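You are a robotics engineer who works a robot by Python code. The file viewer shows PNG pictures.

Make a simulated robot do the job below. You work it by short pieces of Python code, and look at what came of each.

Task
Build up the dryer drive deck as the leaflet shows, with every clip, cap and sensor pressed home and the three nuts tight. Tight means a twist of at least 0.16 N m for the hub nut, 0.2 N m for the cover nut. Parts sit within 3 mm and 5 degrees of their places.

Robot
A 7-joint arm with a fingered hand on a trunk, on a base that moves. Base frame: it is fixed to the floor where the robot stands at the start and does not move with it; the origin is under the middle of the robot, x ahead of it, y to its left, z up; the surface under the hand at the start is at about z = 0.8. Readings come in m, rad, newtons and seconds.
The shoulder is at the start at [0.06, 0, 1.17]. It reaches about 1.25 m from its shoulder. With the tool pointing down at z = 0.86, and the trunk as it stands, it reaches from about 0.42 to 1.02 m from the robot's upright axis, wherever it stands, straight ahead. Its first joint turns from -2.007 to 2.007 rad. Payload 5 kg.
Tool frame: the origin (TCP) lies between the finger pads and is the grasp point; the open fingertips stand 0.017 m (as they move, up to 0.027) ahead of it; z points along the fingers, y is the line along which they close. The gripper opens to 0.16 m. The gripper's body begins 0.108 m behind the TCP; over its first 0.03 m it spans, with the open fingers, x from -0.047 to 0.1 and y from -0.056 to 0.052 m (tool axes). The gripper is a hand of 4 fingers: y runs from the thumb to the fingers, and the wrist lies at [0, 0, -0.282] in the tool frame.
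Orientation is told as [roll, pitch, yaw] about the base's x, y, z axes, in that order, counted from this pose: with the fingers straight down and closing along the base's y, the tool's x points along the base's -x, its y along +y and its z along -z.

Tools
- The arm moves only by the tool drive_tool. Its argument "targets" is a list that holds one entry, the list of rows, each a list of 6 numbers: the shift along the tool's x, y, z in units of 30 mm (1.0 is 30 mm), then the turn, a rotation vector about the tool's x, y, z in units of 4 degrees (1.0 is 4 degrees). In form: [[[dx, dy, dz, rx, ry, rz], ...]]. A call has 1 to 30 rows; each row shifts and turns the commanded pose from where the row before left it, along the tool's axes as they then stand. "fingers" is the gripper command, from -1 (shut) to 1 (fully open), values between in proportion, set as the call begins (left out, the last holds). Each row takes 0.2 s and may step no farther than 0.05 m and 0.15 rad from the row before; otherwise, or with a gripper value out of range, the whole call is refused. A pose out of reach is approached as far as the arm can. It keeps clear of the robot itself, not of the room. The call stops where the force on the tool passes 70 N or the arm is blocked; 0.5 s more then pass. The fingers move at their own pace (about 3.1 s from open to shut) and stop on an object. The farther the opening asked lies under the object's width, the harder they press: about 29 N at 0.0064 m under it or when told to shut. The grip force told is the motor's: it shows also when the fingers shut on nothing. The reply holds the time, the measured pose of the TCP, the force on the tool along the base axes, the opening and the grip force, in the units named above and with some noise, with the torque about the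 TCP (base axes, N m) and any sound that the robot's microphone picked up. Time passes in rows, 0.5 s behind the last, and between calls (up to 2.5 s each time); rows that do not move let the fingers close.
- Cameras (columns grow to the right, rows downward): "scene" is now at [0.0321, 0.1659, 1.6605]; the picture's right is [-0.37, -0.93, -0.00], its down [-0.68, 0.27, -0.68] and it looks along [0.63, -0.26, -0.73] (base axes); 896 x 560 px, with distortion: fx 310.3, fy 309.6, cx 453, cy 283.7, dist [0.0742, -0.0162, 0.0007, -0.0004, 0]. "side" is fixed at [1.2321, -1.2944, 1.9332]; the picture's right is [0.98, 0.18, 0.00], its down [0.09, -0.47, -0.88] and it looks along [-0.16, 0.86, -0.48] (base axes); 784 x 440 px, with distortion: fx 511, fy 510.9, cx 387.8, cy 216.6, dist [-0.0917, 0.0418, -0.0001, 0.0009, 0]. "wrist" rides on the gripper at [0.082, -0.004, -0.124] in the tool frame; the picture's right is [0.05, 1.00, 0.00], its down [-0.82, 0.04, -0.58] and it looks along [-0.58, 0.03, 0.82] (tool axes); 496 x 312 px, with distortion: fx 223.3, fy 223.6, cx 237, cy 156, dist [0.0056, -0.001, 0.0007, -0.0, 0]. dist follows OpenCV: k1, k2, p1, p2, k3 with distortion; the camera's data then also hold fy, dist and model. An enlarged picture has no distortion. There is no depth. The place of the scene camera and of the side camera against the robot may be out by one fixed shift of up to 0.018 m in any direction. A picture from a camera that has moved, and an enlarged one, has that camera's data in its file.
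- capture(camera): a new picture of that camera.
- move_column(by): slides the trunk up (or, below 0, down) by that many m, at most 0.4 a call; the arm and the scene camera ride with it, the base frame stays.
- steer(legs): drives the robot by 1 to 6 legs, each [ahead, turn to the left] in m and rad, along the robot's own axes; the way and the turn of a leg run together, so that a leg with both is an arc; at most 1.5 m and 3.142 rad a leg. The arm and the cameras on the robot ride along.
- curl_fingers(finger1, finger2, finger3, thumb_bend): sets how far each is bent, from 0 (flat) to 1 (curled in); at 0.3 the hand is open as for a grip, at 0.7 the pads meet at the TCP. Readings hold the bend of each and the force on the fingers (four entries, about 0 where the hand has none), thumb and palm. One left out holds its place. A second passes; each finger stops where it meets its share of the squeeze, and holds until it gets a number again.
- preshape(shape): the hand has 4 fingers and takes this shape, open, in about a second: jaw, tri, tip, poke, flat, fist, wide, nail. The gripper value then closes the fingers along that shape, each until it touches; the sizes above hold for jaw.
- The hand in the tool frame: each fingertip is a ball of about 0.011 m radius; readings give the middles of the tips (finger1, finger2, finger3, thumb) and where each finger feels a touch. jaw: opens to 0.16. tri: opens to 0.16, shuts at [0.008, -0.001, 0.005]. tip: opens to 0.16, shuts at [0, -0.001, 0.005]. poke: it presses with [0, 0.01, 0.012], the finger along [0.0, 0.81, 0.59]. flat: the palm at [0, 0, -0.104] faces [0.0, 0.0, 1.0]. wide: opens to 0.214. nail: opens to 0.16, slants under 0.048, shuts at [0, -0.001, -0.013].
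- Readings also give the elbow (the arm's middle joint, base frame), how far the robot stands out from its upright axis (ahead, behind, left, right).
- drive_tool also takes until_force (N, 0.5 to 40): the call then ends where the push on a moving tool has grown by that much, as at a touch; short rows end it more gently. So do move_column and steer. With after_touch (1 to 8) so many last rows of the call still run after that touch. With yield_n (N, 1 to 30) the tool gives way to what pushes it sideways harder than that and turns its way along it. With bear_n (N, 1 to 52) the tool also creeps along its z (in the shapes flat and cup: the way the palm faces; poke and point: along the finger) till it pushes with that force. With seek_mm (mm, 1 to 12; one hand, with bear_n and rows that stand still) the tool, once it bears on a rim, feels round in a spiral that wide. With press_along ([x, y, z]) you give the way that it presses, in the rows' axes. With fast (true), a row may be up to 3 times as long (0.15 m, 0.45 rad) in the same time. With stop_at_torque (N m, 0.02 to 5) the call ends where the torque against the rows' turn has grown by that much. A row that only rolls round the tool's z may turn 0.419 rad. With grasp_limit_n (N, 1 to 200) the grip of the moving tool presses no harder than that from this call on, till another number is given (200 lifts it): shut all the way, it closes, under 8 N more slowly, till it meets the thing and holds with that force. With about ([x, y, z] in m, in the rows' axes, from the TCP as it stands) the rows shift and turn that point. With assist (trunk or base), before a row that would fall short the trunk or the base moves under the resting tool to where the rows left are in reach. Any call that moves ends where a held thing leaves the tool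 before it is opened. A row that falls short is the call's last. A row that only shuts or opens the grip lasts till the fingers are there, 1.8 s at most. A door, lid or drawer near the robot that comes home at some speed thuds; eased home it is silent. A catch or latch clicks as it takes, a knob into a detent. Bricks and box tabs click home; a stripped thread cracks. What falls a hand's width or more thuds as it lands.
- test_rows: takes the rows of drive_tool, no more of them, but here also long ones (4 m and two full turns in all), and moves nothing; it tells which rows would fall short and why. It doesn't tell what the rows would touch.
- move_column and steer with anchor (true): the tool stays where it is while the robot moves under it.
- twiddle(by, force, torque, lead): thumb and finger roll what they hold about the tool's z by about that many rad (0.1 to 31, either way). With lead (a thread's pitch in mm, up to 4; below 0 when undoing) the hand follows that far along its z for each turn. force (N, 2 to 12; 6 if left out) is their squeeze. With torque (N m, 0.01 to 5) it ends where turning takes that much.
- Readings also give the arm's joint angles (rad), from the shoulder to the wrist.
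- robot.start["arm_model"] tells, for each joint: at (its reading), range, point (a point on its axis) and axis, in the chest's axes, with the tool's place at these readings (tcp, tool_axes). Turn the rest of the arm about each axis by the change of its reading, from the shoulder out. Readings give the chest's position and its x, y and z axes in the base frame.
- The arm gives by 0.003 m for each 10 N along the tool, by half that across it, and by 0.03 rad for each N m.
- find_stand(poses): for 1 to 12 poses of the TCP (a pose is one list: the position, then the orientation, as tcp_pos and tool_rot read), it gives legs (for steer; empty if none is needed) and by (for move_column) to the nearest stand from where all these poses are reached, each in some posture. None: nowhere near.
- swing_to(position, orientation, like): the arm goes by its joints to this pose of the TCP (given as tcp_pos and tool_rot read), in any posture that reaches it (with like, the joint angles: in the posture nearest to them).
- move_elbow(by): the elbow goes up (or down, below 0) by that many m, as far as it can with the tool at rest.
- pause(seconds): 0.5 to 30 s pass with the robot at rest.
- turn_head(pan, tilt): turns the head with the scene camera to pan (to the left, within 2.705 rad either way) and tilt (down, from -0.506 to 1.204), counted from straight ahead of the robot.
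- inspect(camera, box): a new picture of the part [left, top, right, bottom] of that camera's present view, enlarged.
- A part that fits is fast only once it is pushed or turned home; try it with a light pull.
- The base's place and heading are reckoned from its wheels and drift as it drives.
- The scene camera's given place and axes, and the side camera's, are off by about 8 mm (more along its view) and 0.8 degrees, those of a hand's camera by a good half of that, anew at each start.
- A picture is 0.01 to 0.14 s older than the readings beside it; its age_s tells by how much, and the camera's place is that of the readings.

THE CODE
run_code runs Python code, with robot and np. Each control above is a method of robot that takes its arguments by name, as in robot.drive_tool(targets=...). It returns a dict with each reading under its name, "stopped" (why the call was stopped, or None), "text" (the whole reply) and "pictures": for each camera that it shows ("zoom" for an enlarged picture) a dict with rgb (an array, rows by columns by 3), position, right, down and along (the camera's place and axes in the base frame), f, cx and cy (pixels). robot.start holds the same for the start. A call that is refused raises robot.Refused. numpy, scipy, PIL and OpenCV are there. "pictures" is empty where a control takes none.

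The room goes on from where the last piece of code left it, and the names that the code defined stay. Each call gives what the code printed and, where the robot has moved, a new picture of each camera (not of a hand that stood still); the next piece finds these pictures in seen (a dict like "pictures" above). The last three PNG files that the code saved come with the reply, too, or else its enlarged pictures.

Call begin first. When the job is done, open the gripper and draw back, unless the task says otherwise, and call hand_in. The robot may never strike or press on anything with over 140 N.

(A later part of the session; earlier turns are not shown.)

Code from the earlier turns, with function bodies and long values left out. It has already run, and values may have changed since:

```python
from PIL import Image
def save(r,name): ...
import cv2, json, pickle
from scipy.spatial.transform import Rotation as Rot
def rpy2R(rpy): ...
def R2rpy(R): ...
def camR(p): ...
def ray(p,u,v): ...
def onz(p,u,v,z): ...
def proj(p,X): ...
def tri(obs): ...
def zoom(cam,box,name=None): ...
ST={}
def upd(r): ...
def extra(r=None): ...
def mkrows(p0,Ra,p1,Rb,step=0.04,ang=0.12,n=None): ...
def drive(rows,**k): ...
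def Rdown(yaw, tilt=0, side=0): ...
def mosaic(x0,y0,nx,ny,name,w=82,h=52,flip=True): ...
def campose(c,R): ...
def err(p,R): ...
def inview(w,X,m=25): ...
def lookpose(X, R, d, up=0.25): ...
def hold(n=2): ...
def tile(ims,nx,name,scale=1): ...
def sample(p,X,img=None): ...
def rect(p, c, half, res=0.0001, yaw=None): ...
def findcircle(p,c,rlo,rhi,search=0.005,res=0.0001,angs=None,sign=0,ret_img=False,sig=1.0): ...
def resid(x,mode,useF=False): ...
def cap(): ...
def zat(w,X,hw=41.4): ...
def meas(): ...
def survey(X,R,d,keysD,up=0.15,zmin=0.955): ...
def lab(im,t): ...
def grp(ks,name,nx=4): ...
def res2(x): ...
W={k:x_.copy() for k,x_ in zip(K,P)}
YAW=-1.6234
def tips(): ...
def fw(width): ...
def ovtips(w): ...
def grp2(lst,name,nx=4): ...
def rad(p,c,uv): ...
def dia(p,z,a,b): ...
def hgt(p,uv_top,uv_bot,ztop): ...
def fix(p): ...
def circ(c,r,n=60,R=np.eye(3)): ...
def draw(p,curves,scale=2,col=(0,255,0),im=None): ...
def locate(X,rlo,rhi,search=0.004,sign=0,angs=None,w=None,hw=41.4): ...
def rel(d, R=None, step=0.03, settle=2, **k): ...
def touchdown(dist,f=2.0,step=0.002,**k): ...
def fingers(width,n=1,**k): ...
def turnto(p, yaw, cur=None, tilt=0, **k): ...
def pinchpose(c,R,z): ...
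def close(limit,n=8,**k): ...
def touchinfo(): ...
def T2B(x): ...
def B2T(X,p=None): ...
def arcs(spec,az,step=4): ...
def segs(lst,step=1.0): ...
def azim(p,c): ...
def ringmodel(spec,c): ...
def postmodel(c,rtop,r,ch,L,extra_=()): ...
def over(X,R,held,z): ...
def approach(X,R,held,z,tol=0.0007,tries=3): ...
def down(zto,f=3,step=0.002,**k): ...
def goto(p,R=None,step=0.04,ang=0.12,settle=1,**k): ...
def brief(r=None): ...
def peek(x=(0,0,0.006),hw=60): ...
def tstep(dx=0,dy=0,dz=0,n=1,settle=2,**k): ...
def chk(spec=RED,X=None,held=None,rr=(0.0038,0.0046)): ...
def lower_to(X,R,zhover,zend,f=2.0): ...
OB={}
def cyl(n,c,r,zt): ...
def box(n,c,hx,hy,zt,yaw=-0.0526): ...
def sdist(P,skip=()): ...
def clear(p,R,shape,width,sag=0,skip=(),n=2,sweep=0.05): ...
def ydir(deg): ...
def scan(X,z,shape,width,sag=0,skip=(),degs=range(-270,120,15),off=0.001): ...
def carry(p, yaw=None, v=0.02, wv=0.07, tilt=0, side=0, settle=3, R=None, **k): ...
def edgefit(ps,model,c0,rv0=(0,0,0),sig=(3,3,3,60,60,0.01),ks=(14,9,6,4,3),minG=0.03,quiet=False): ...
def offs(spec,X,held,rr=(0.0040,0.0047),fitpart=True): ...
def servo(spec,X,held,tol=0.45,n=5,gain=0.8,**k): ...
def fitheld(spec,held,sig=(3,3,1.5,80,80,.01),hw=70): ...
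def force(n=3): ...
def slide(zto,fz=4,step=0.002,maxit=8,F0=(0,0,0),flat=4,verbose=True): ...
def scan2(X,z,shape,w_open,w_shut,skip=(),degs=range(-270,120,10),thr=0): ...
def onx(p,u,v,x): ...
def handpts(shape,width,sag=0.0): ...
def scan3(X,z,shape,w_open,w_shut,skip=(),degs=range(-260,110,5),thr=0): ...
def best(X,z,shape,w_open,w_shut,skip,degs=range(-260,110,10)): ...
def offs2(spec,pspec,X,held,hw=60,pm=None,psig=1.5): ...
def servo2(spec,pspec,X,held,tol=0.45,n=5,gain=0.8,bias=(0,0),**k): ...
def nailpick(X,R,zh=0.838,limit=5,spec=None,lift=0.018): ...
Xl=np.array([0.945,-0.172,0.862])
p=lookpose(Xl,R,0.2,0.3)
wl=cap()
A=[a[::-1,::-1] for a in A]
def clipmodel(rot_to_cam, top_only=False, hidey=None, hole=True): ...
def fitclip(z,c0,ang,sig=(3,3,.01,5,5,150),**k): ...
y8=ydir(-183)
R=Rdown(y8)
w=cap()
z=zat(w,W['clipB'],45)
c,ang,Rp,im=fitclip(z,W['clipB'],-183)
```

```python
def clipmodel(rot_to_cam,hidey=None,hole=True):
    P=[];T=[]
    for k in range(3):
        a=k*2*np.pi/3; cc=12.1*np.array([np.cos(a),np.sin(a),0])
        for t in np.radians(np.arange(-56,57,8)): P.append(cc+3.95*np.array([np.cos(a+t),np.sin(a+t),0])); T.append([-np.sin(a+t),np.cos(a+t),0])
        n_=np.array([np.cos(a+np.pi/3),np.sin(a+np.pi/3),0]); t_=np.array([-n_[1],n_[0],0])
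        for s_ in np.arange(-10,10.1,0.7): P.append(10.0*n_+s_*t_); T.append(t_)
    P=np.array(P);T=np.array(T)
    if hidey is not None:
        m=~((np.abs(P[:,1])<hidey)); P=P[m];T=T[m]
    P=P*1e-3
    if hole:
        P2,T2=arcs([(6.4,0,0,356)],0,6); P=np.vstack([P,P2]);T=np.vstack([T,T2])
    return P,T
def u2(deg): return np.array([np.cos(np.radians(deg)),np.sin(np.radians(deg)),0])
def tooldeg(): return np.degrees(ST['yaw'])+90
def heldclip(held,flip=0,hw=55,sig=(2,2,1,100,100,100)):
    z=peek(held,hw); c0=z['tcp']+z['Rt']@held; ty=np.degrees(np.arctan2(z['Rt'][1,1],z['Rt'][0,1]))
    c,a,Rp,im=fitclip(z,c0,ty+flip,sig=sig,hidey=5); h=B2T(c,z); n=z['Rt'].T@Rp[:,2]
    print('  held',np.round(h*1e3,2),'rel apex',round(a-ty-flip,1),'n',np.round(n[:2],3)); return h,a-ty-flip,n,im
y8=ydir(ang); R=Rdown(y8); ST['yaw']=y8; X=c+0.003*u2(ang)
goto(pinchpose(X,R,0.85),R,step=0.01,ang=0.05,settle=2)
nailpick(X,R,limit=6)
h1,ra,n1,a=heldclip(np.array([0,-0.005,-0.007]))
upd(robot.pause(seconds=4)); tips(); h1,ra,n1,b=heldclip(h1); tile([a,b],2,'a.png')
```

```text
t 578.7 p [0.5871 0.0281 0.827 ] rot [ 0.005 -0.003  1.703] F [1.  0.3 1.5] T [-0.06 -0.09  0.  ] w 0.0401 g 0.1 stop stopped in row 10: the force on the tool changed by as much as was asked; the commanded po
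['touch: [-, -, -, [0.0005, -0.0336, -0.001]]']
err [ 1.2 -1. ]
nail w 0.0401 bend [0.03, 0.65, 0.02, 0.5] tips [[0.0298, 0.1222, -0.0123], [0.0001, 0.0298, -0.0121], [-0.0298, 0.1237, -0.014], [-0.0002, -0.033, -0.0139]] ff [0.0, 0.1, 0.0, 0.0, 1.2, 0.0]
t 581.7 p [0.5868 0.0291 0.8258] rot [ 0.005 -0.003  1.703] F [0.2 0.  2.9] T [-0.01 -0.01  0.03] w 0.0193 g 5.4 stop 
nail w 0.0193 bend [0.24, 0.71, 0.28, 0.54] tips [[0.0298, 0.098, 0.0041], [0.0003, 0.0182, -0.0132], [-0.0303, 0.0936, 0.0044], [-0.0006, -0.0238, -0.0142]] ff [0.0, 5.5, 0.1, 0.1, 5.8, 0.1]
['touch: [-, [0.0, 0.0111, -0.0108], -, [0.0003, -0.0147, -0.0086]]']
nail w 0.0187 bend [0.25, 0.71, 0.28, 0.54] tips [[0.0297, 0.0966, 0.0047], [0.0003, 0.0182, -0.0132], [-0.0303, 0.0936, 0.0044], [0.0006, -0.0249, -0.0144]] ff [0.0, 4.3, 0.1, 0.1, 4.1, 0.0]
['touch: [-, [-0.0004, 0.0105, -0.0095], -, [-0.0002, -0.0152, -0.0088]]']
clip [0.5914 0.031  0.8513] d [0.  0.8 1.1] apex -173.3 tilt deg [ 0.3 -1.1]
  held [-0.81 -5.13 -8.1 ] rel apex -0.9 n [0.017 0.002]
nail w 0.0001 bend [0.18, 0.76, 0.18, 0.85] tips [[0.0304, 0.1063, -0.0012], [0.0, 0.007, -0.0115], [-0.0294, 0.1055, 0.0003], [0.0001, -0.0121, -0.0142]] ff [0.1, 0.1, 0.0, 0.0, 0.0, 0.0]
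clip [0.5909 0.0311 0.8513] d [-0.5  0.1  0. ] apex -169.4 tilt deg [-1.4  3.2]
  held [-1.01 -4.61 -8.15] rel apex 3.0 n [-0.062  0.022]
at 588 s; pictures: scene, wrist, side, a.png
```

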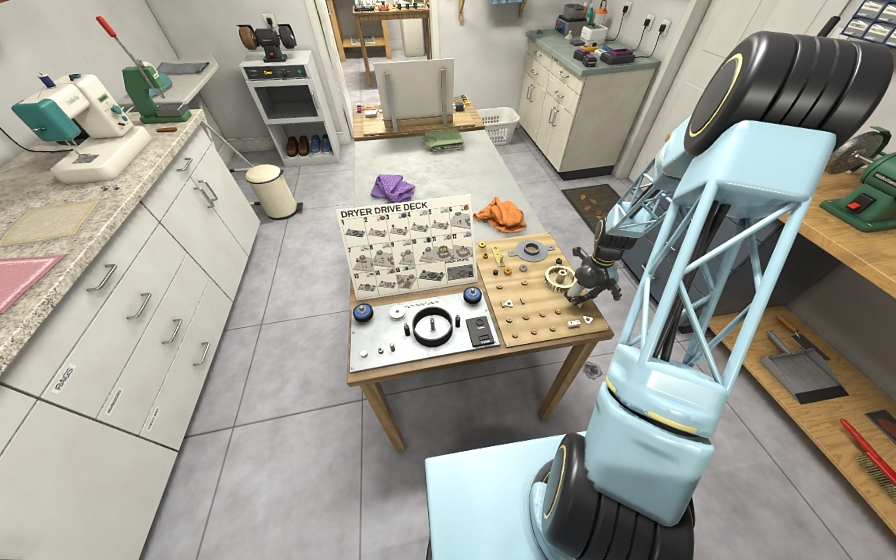

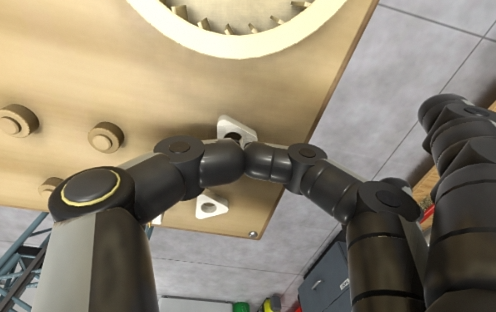

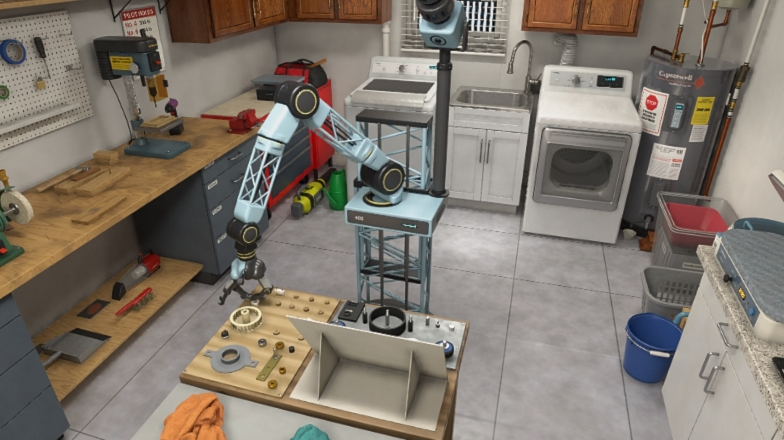

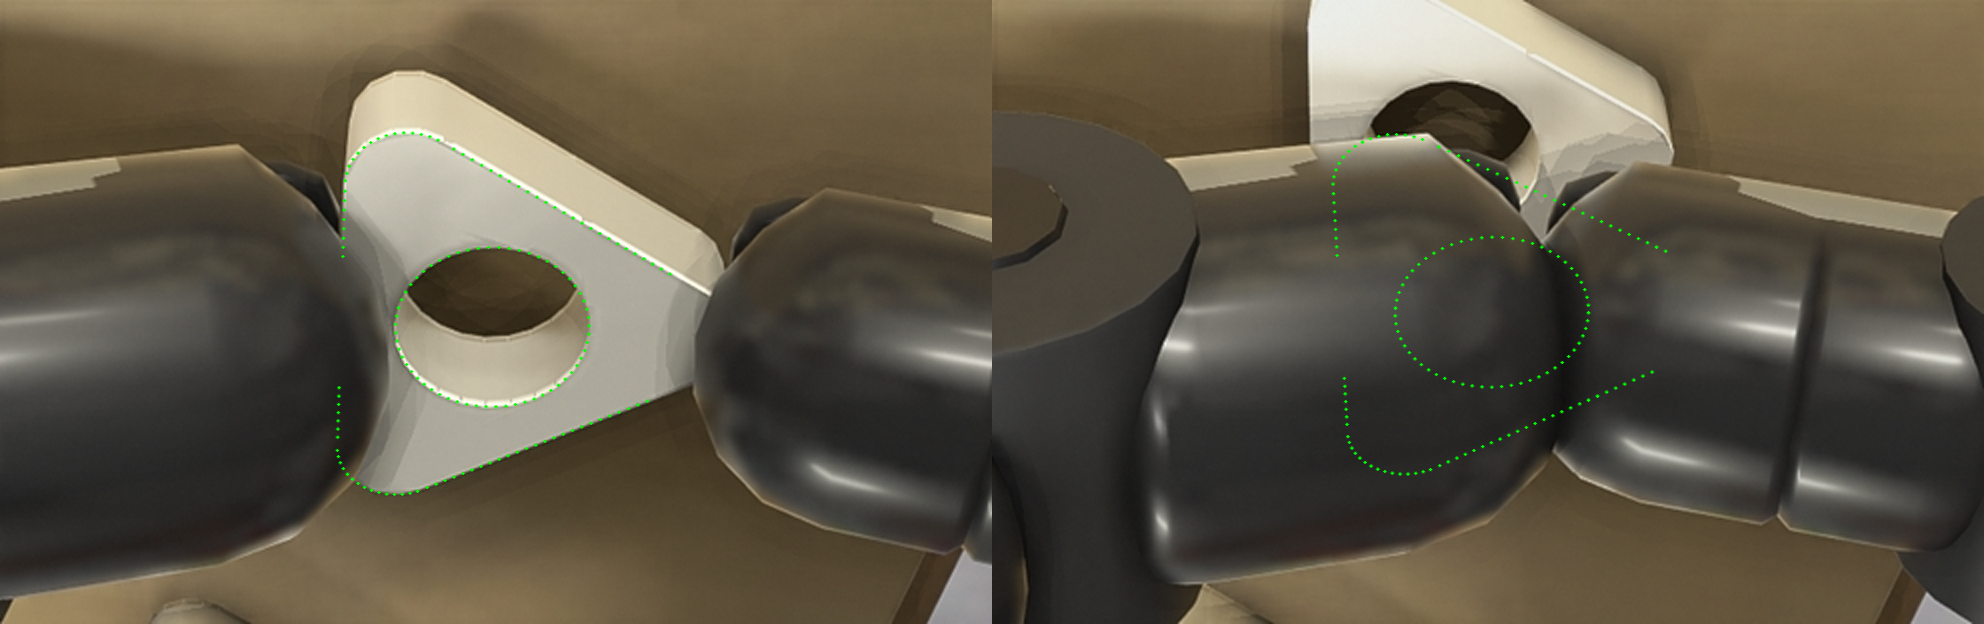

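```python
rel([0,0,0.015],step=0.008); fingers(0.038,7)
w=cap(); z=zat(w,W['clipB'],45); cc,r_,s_=findcircle(z,W['clipB'],.0061,.0067,0.007); c,ang,Rp,im=fitclip(z,cc,-173); c,ang,Rp,im=fitclip(z,c,ang)
def clippick(c,ang,flip=0,ztop=-4.6,limit=6):
    # ang: apex bearing; flip=0 finger on the apex, 180 thumb on the apex
    yaw=ydir(ang-flip); yaw+=2*np.pi*np.round((ST['yaw']-yaw)/2/np.pi); R=Rdown(yaw); ST['yaw']=yaw; X=c+0.003*u2(ang)
    goto(pinchpose(X,R,0.85),R,step=0.01,ang=0.05,settle=2)
    lower_to(X,R,0.840,0.8325,f=2.5); hold(2)
    h=B2T(c)
    for i in range(4):
        h,ra,n1,im=heldclip(h,flip,sig=(2,2,1.5,3,3,50)); e=h[2]*1e3-ztop; ex=h[0]*1e3
        print('   z by reading',round((ST['p'][2]-c[2])*1e3,1))
        if abs(e)<0.5 and abs(ex)<1.0: break
        tstep(ex*0.7 if abs(ex)>0.7 else 0,0,e*0.8,settle=3)
    return h,im
h0,im2=clippick(c,ang); tile([im,im2],2,'a.png')
```

```text
STOPPED stopped in row 1: the held thing left the tool; the commanded pose is now the measured one
clip [0.594  0.0293 0.8355] d [ 0. -0.  0.] apex -171.3 tilt deg [ 0.  -0.2]
clip [0.594  0.0293 0.8355] d [ 0. -0.  0.] apex -171.3 tilt deg [ 0.  -0.2]
t 594.9 p [0.59   0.0277 0.8333] rot [-0.002 -0.001  1.721] F [0.8 0.4 0.9] T [-0.01  0.   -0.01] w 0.0362 g 0.0 stop 
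[]
err [-0.1 -1. ]
clip [0.595  0.0294 0.8364] d [1.2 0.2 0.9] apex -171.3 tilt deg [ 0. -0.]
  held [-0.79 -5.36 -2.94] rel apex 0.1 n [ 0.001 -0.002]
   z by reading -2.0
clip [0.5951 0.029  0.8352] d [-0.2 -0.8  2.1] apex -171.3 tilt deg [ 0. -0.]
  held [-0.01 -5.09 -5.  ] rel apex 0.1 n [ 0.    -0.002]
   z by reading -5.1
at 596 s; pictures: scene, wrist, side, a.png
```

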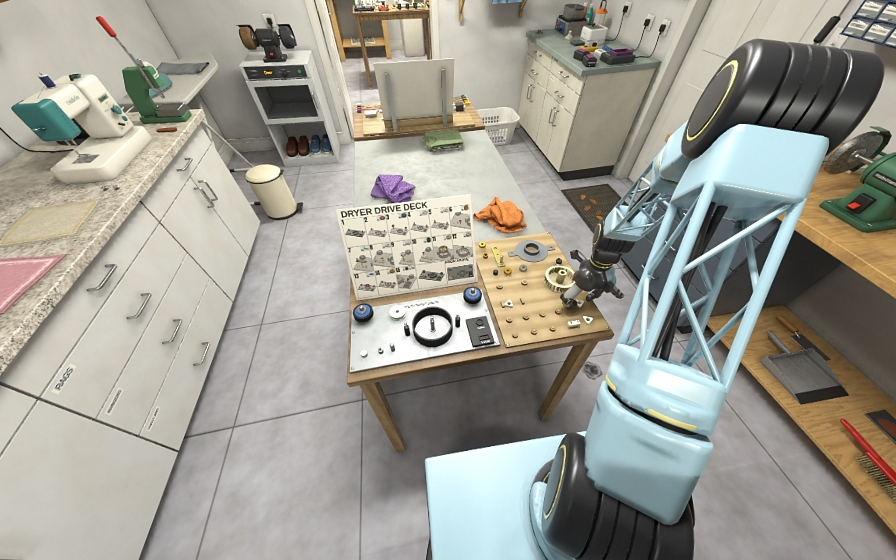

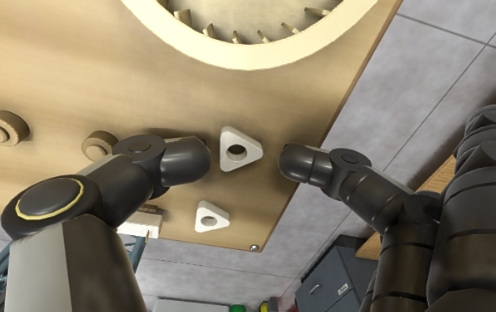

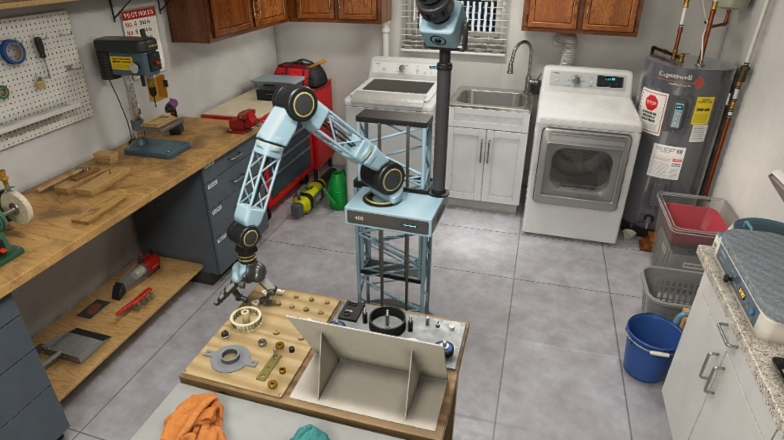

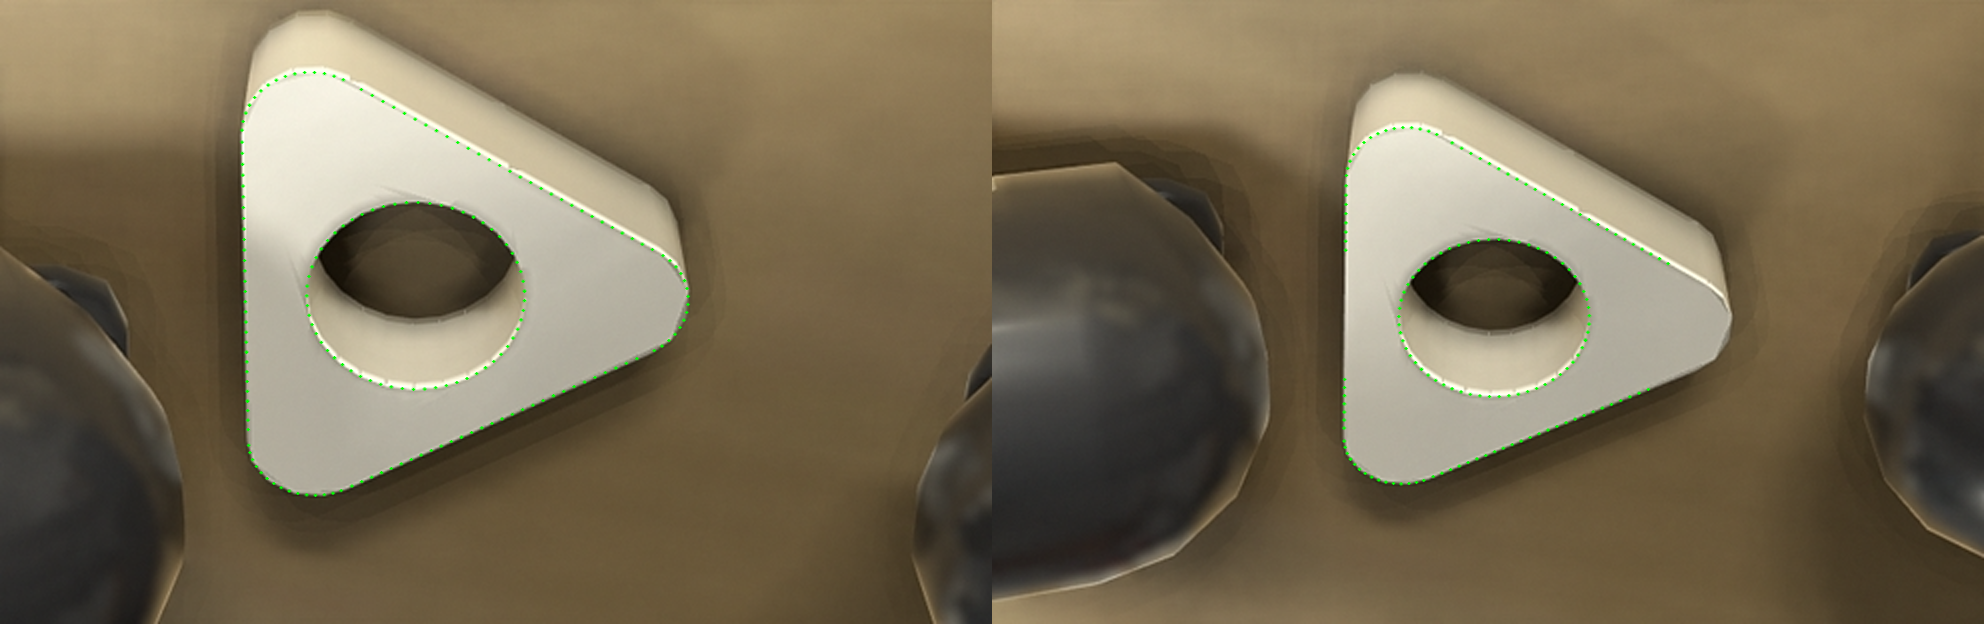

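```python
tstep(0,-0.5,-0.7,settle=3); h0,ra,n1,a=heldclip(h0,sig=(2,2,1.5,3,3,50))
r=close(6,9); brief(); tips(); touchinfo(); h1,ra,n1,a=heldclip(h0)
carry(ST['p']+[0,0,0.005],v=0.002); tips(); touchinfo(); h1,ra,n1,b=heldclip(h1)
for i in range(2):
    upd(robot.pause(seconds=5)); tips(); touchinfo(); h1,ra,n1,c_=heldclip(h1)
tile([a,b,c_],2,'a.png')
```

```text
clip [0.5943 0.0286 0.837 ] d [ 0.2 -0.2 -0.6] apex -171.4 tilt deg [0. 0.]
  held [ 0.17 -5.22 -4.44] rel apex 0.0 n [ 0.    -0.002]
t 600.2 p [0.5895 0.0277 0.8326] rot [-0.002  0.     1.721] F [0.4 0.5 0.6] T [-0.03  0.   -0.02] w 0.0153 g 5.8 stop 
nail w 0.0153 bend [0.24, 0.72, 0.23, 0.56] tips [[0.0298, 0.0962, 0.0042], [-0.0004, 0.0169, -0.0114], [-0.0301, 0.099, 0.003], [-0.0001, -0.023, -0.0127]] ff [0.0, 5.8, 0.0, 0.0, 5.8, 0.0]
['touch: [-, [-0.0003, 0.0103, -0.0021], -, [0.0001, -0.0148, -0.0014]]']
clip [0.5939 0.0285 0.8371] d [-0.5 -0.  -0.1] apex -171.3 tilt deg [ 0.4 -0.1]
  held [ 0.14 -4.71 -4.3 ] rel apex 0.0 n [ 0.003 -0.009]
nail w 0.0152 bend [0.24, 0.72, 0.23, 0.56] tips [[0.0298, 0.0962, 0.0042], [-0.0004, 0.0169, -0.0114], [-0.0301, 0.099, 0.003], [-0.0001, -0.023, -0.0127]] ff [0.0, 5.6, 0.1, 0.2, 5.5, 0.1]
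['touch: [-, [0.0006, 0.011, -0.0026], -, [-0.0002, -0.0149, -0.0005]]']
clip [0.5937 0.0287 0.8404] d [-0.1 -0.   0. ] apex -171.4 tilt deg [-0.3  0. ]
  held [ 0.16 -4.65 -4.32] rel apex -0.0 n [-0.002  0.002]
nail w 0.0152 bend [0.27, 0.72, 0.28, 0.56] tips [[0.0303, 0.0941, 0.0032], [-0.0004, 0.0169, -0.0114], [-0.0301, 0.0935, 0.0046], [-0.0001, -0.023, -0.0127]] ff [0.0, 6.1, 0.0, 0.0, 5.9, 0.1]
['touch: [-, [0.0004, 0.0112, -0.0015], -, [-0.0003, -0.0147, -0.0004]]']
clip [0.5939 0.0286 0.8405] d [ 0.1 -0.   0.1] apex -171.5 tilt deg [-0.   0.2]
  held [ 0.2  -4.79 -4.37] rel apex -0.0 n [-0.003 -0.003]
nail w 0.0152 bend [0.27, 0.72, 0.28, 0.56] tips [[0.0303, 0.0941, 0.0032], [-0.0004, 0.0169, -0.0114], [-0.0301, 0.0935, 0.0046], [-0.0001, -0.023, -0.0127]] ff [0.1, 6.2, 0.0, 0.1, 6.1, 0.1]
['touch: [-, [-0.0002, 0.0108, -0.0021], -, [-0.0008, -0.0149, -0.0011]]']
clip [0.5938 0.0286 0.8405] d [-0. -0.  0.] apex -171.5 tilt deg [0.  0.2]
  held [ 0.23 -4.78 -4.4 ] rel apex -0.1 n [-0.004 -0.003]
at 612 s; pictures: scene, wrist, side, a.png
```

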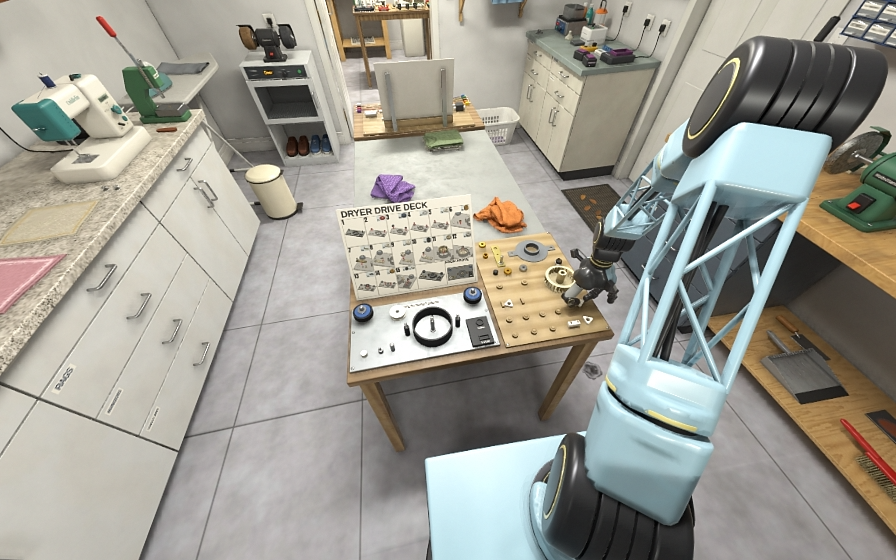

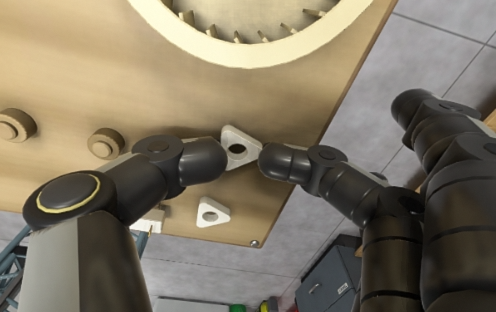

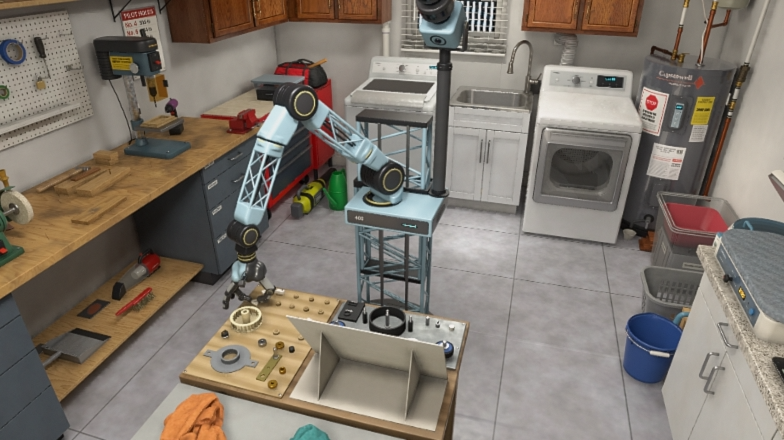

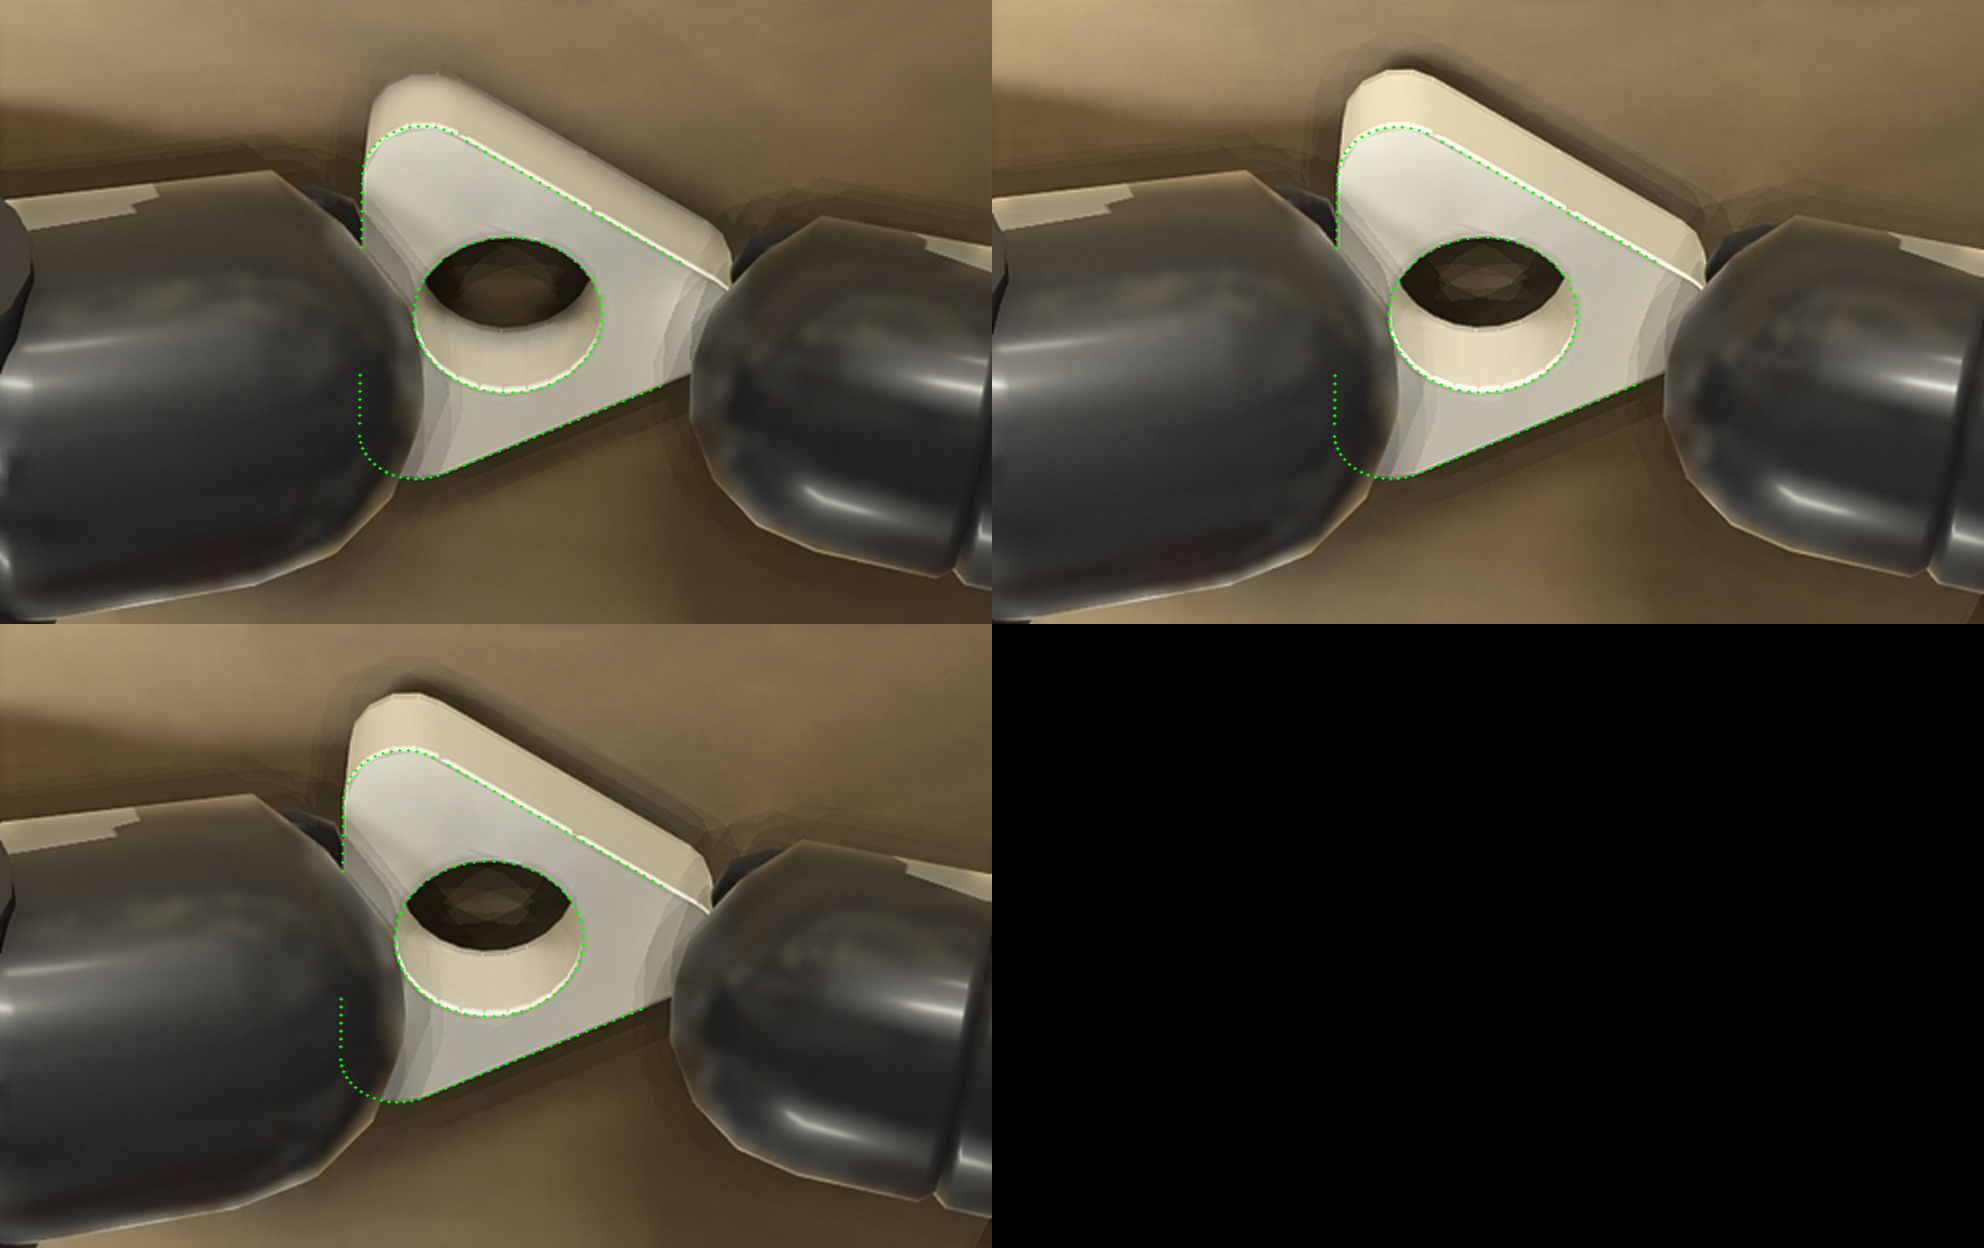

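```python
HELD=h1.copy(); del OB['clipB']
for nm,degs in (('axR',(-213,-93,27)),('axL',(-213,-93,27))):
    for d in degs:
        R=Rdown(ydir(d)); p=over(W[nm],R,HELD,0.880)
        print(nm,d,clear(p,R,'nail',0.026,0.8,skip=(nm,nm+'c','st'+nm[-1],'rol'+nm[-1],'rol'+nm[-1]+'h'),n=3))
carry(ST['p']+[0,0,0.03],v=0.004); brief(); tips()
h,ra,n1,im=heldclip(HELD); tile([im],1,'a.png')
```

```text
axR -213 [(31.4, 'ped0', 2), (31.8, 'blkA', 3), (32.5, 'clipA', 3)]
axR -93 [(-5.1, 'leaf', 2), (35.1, 'redR', 1), (39.8, 'leafbase', 2)]
axR 27 [(-3.0, 'studRb', 3), (-2.2, 'studR', 3), (0.1, 'ring', 3)]
axL -213 [(15.8, 'pul', 3), (32.9, 'studLb', 2), (35.1, 'redL', 1)]
axL -93 [(-5.1, 'leaf', 2), (35.1, 'redL', 1), (39.8, 'leafbase', 2)]
axL 27 [(35.1, 'redL', 1), (55.8, 'pul', 1), (66.7, 'leafbase', 1)]
t 614.8 p [0.5897 0.0283 0.866 ] rot [-0.002 -0.001  1.721] F [-0.2  0.2 -0.2] T [-0.01  0.01  0.  ] w 0.0152 g 6.2 stop 
nail w 0.0152 bend [0.27, 0.72, 0.28, 0.56] tips [[0.0303, 0.0941, 0.0032], [-0.0004, 0.0169, -0.0114], [-0.0301, 0.0935, 0.0046], [-0.0001, -0.023, -0.0127]] ff [0.0, 6.1, 0.1, 0.1, 6.0, 0.0]
clip [0.5939 0.0292 0.87  ] d [ 0.   0.1 -0.2] apex -171.4 tilt deg [-0.1 -0. ]
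  held [ 0.09 -4.81 -4.17] rel apex -0.0 n [-0.    -0.001]
at 615 s; pictures: scene, wrist, side, a.png
```

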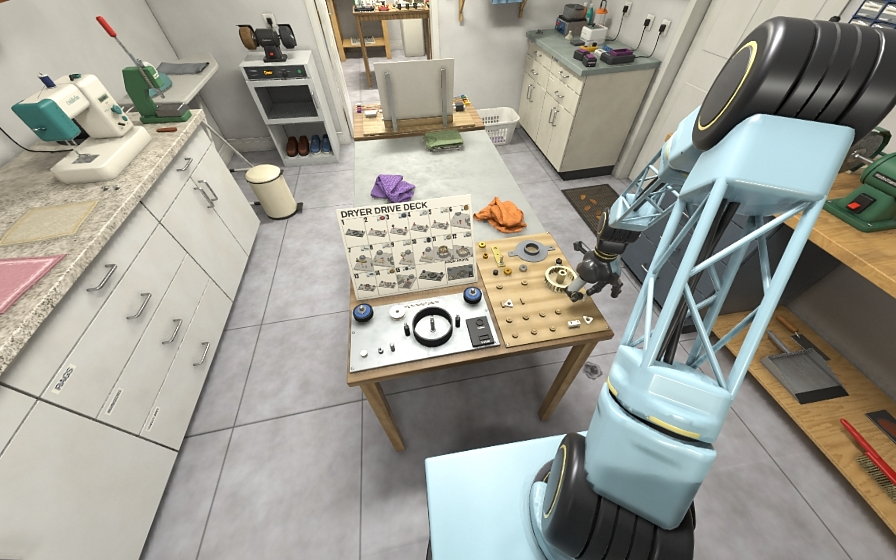

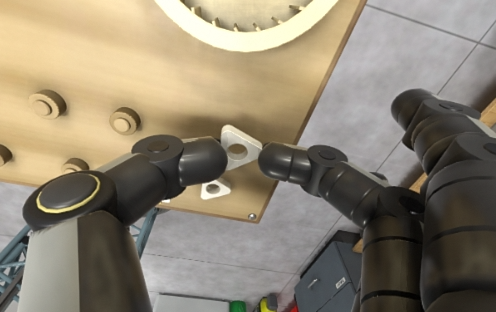

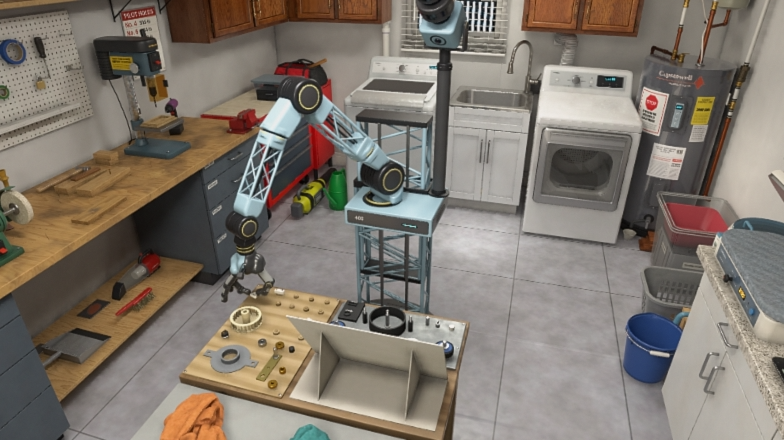

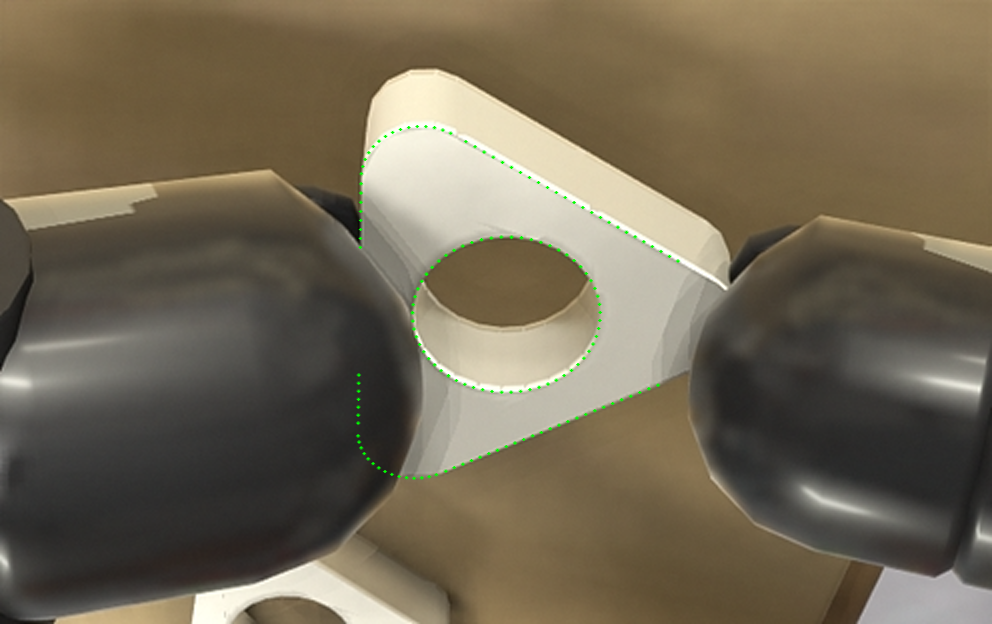

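```python
carry([0.60,0.03,0.935],v=0.012)
R=Rdown(ydir(-213)); X=W['axR'].copy()
carry(over(X,R,HELD,0.935),ydir(-213),v=0.025); brief()
carry(over(X,R,HELD,0.908),ydir(-213),v=0.008); brief(); tips()
h,ra,n1,im=heldclip(HELD,hw=70); tile([im],1,'a.png')
```

```text
t 622.6 p [ 0.926  -0.0648  0.9324] rot [0.006 0.004 1.   ] F [-0.5 -0.6 -0.4] T [ 0.01 -0.01  0.  ] w 0.0152 g 6.2 stop 
t 624.4 p [ 0.9279 -0.0631  0.9086] rot [-0.003  0.003  0.991] F [-0.5 -0.8  0. ] T [0.02 0.02 0.02] w 0.0152 g 5.7 stop 
nail w 0.0152 bend [0.27, 0.72, 0.28, 0.56] tips [[0.0303, 0.0941, 0.0032], [-0.0004, 0.0169, -0.0114], [-0.0301, 0.0935, 0.0046], [-0.0001, -0.023, -0.0127]] ff [0.0, 6.2, 0.1, 0.0, 6.1, 0.0]
clip [ 0.9313 -0.0662  0.9128] d [ 0.  -0.1 -0. ] apex 146.3 tilt deg [-0.5  0.8]
  held [ 0.3  -4.84 -4.39] rel apex -0.5 n [-0.005  0.011]
at 624 s; pictures: scene, wrist, side, a.png
```

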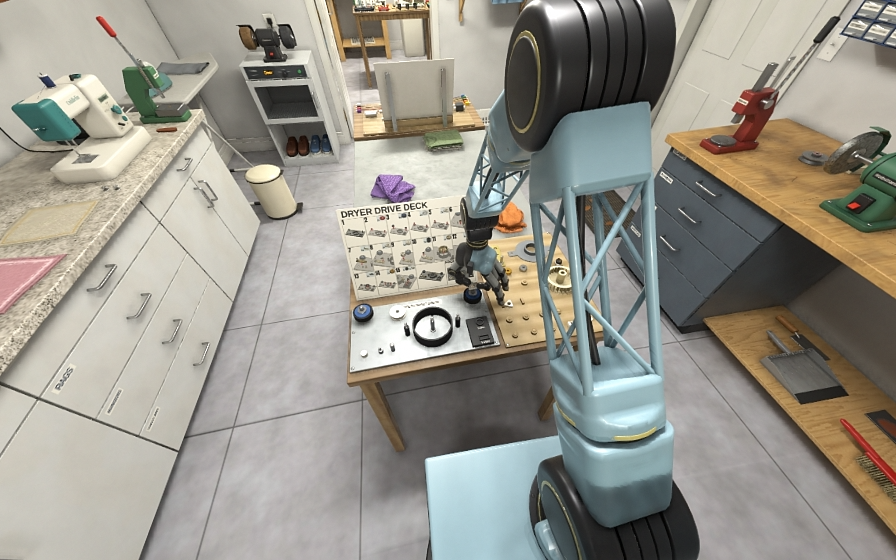

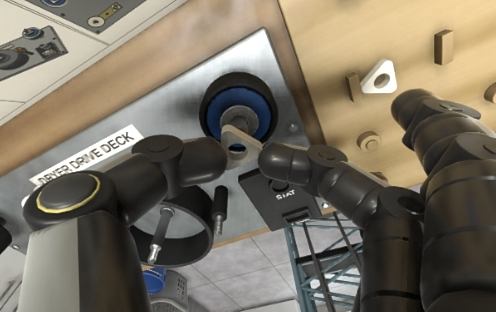

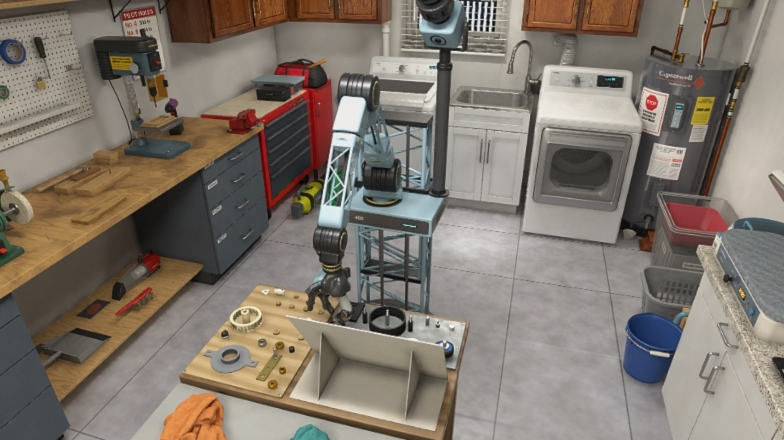

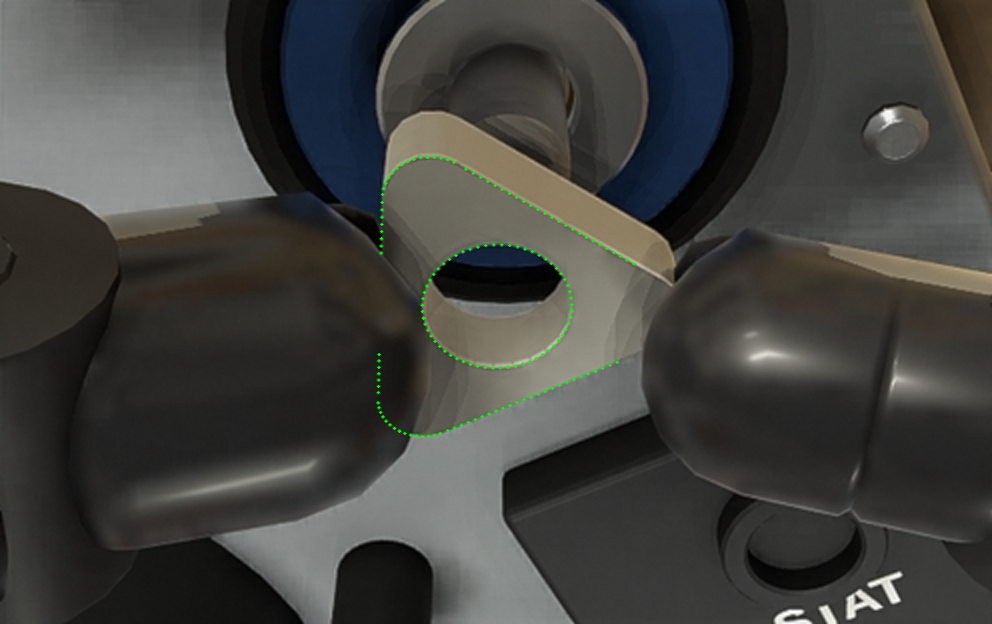

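```python
HELD=np.array([0.0002,-0.0048,-0.0044])
def pm_clip(flip=0):
    def f(z,c0):
        ty=np.arctan2(z['Rt'][1,1],z['Rt'][0,1])+np.radians(flip); P,T=clipmodel(0,hidey=5); Rz=Rot.from_euler('z',ty).as_matrix(); return P@Rz.T,T@Rz.T
    return f
AXP2=[(24,-20.7,-110,-30),(24,-20.7,30,110),(6,-1.5,-50,50),(4.5,0,-50,50)]
d,im1=offs2(None,AXP2,X,HELD,hw=80,pm=pm_clip())
approach(X,R,HELD,0.900)
AXP3=[(24,-20.7,-100,100)]
d,im2=offs2(None,AXP3,X,HELD,hw=80,pm=pm_clip())
tile([im1,im2],1,'a.png')
```

```text
off [ 1.29  1.08 20.32] part [ 0.3 -4.8 -4.4] n [-0.009 -0.   ] post [0.1 0.7]
approach err mm [-0.6 -0.1 -0.6]
  off [ 1.16  0.01 11.51] part [ 0.3 -4.8 -4.4] n [-0.007 -0.006] post [-1.4 -0.9]
at 627 s; pictures: scene, wrist, side, a.png
```

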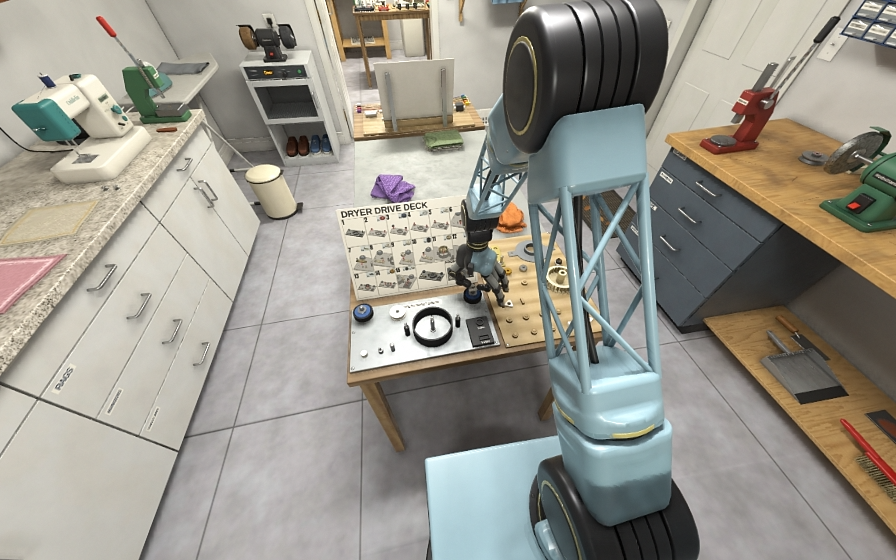

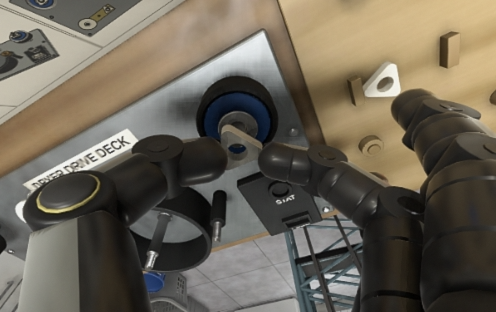

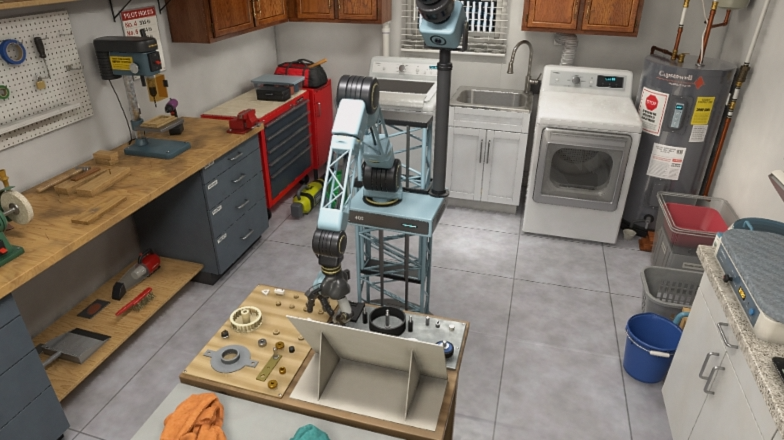

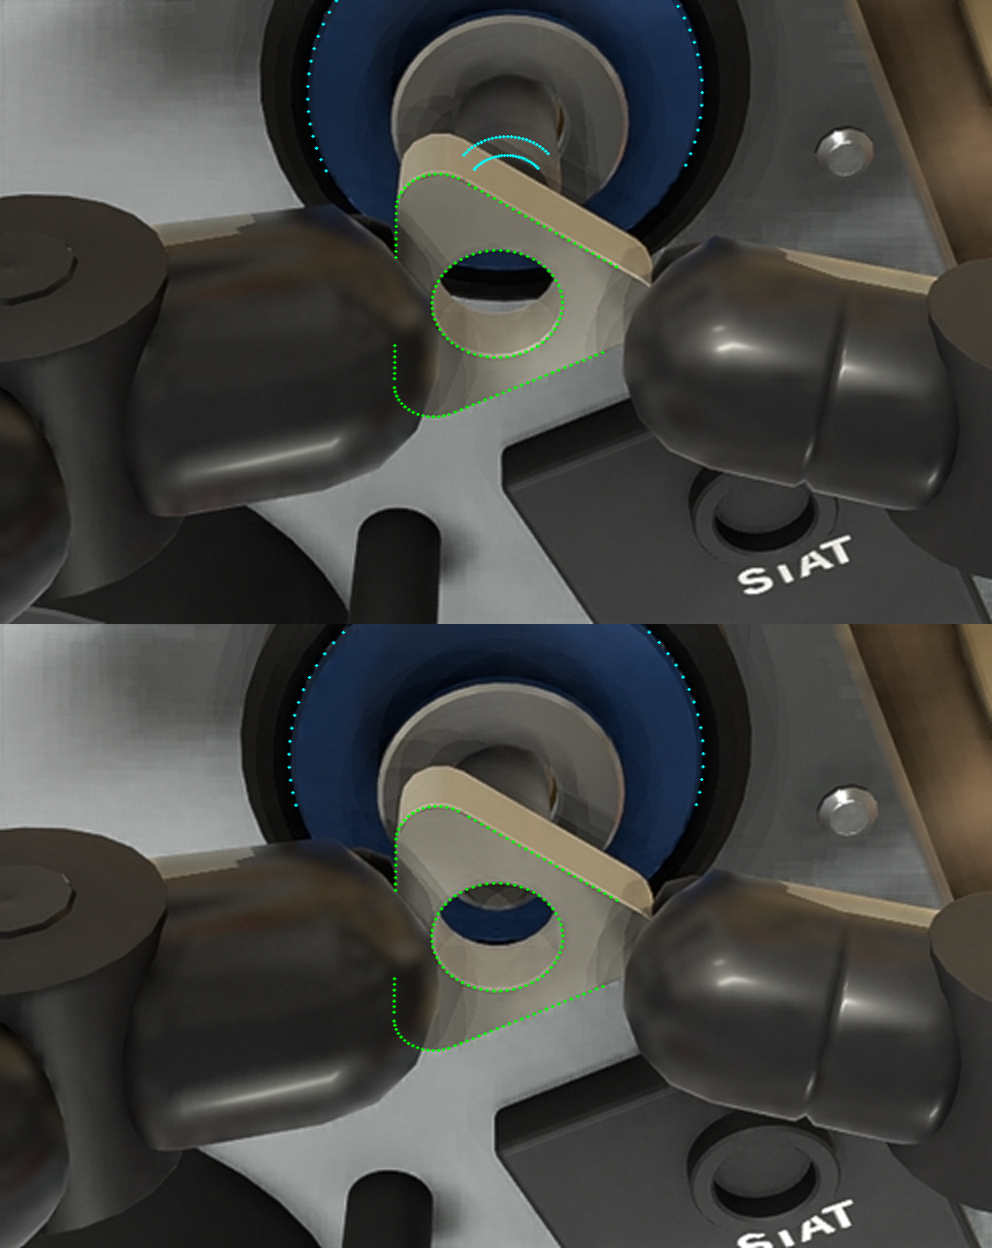

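```python
AXP4=[(4.5,0,145,215),(6,-1.5,145,215),(24,-20.7,-100,-40),(24,-20.7,40,100)]
im=servo2(None,AXP4,X,HELD,hw=70,pm=pm_clip(),tol=0.4)
F0=force(); print(F0)
r=down(0.888,2.5,step=0.001)
h,ra,n1,im2=heldclip(HELD,hw=60); tile([im,im2],1,'a.png')
```

```text
off [ 0.78  0.04 11.52] part [ 0.3 -4.8 -4.4] n [-0.004 -0.004] post [-1.2 -0.5]
  off [ 0.77  0.05 11.55] part [ 0.3 -4.8 -4.4] n [-0.004 -0.003] post [-1.2 -0.5]
  off [ 0.77  0.04 11.54] part [ 0.3 -4.8 -4.4] n [-0.004 -0.003] post [-1.2 -0.5]
  off [-0.36  0.47 11.63] part [ 0.3 -4.8 -4.4] n [-0.004 -0.004] post [-0.8  0.4]
  off [-0.36  0.47 11.63] part [ 0.3 -4.8 -4.4] n [-0.004 -0.005] post [-0.8  0.4]
[ 0.1  0.  -0.3]
t 634.7 p [ 0.9245 -0.0653  0.8965] rot [ 0.    -0.007  0.991] F [0.  0.4 0.7] T [-0.01 -0.03 -0.04] w 0.0152 g 5.8 stop stopped in row 8: the force on the tool changed by as much as was asked; the commanded pos
clip [ 0.9282 -0.0681  0.9003] d [ 0.3 -0.1 -0.1] apex 146.7 tilt deg [-0.5 -0.6]
  held [ 0.16 -5.08 -4.31] rel apex -0.1 n [0.007 0.002]
at 635 s; pictures: scene, wrist, side, a.png
```

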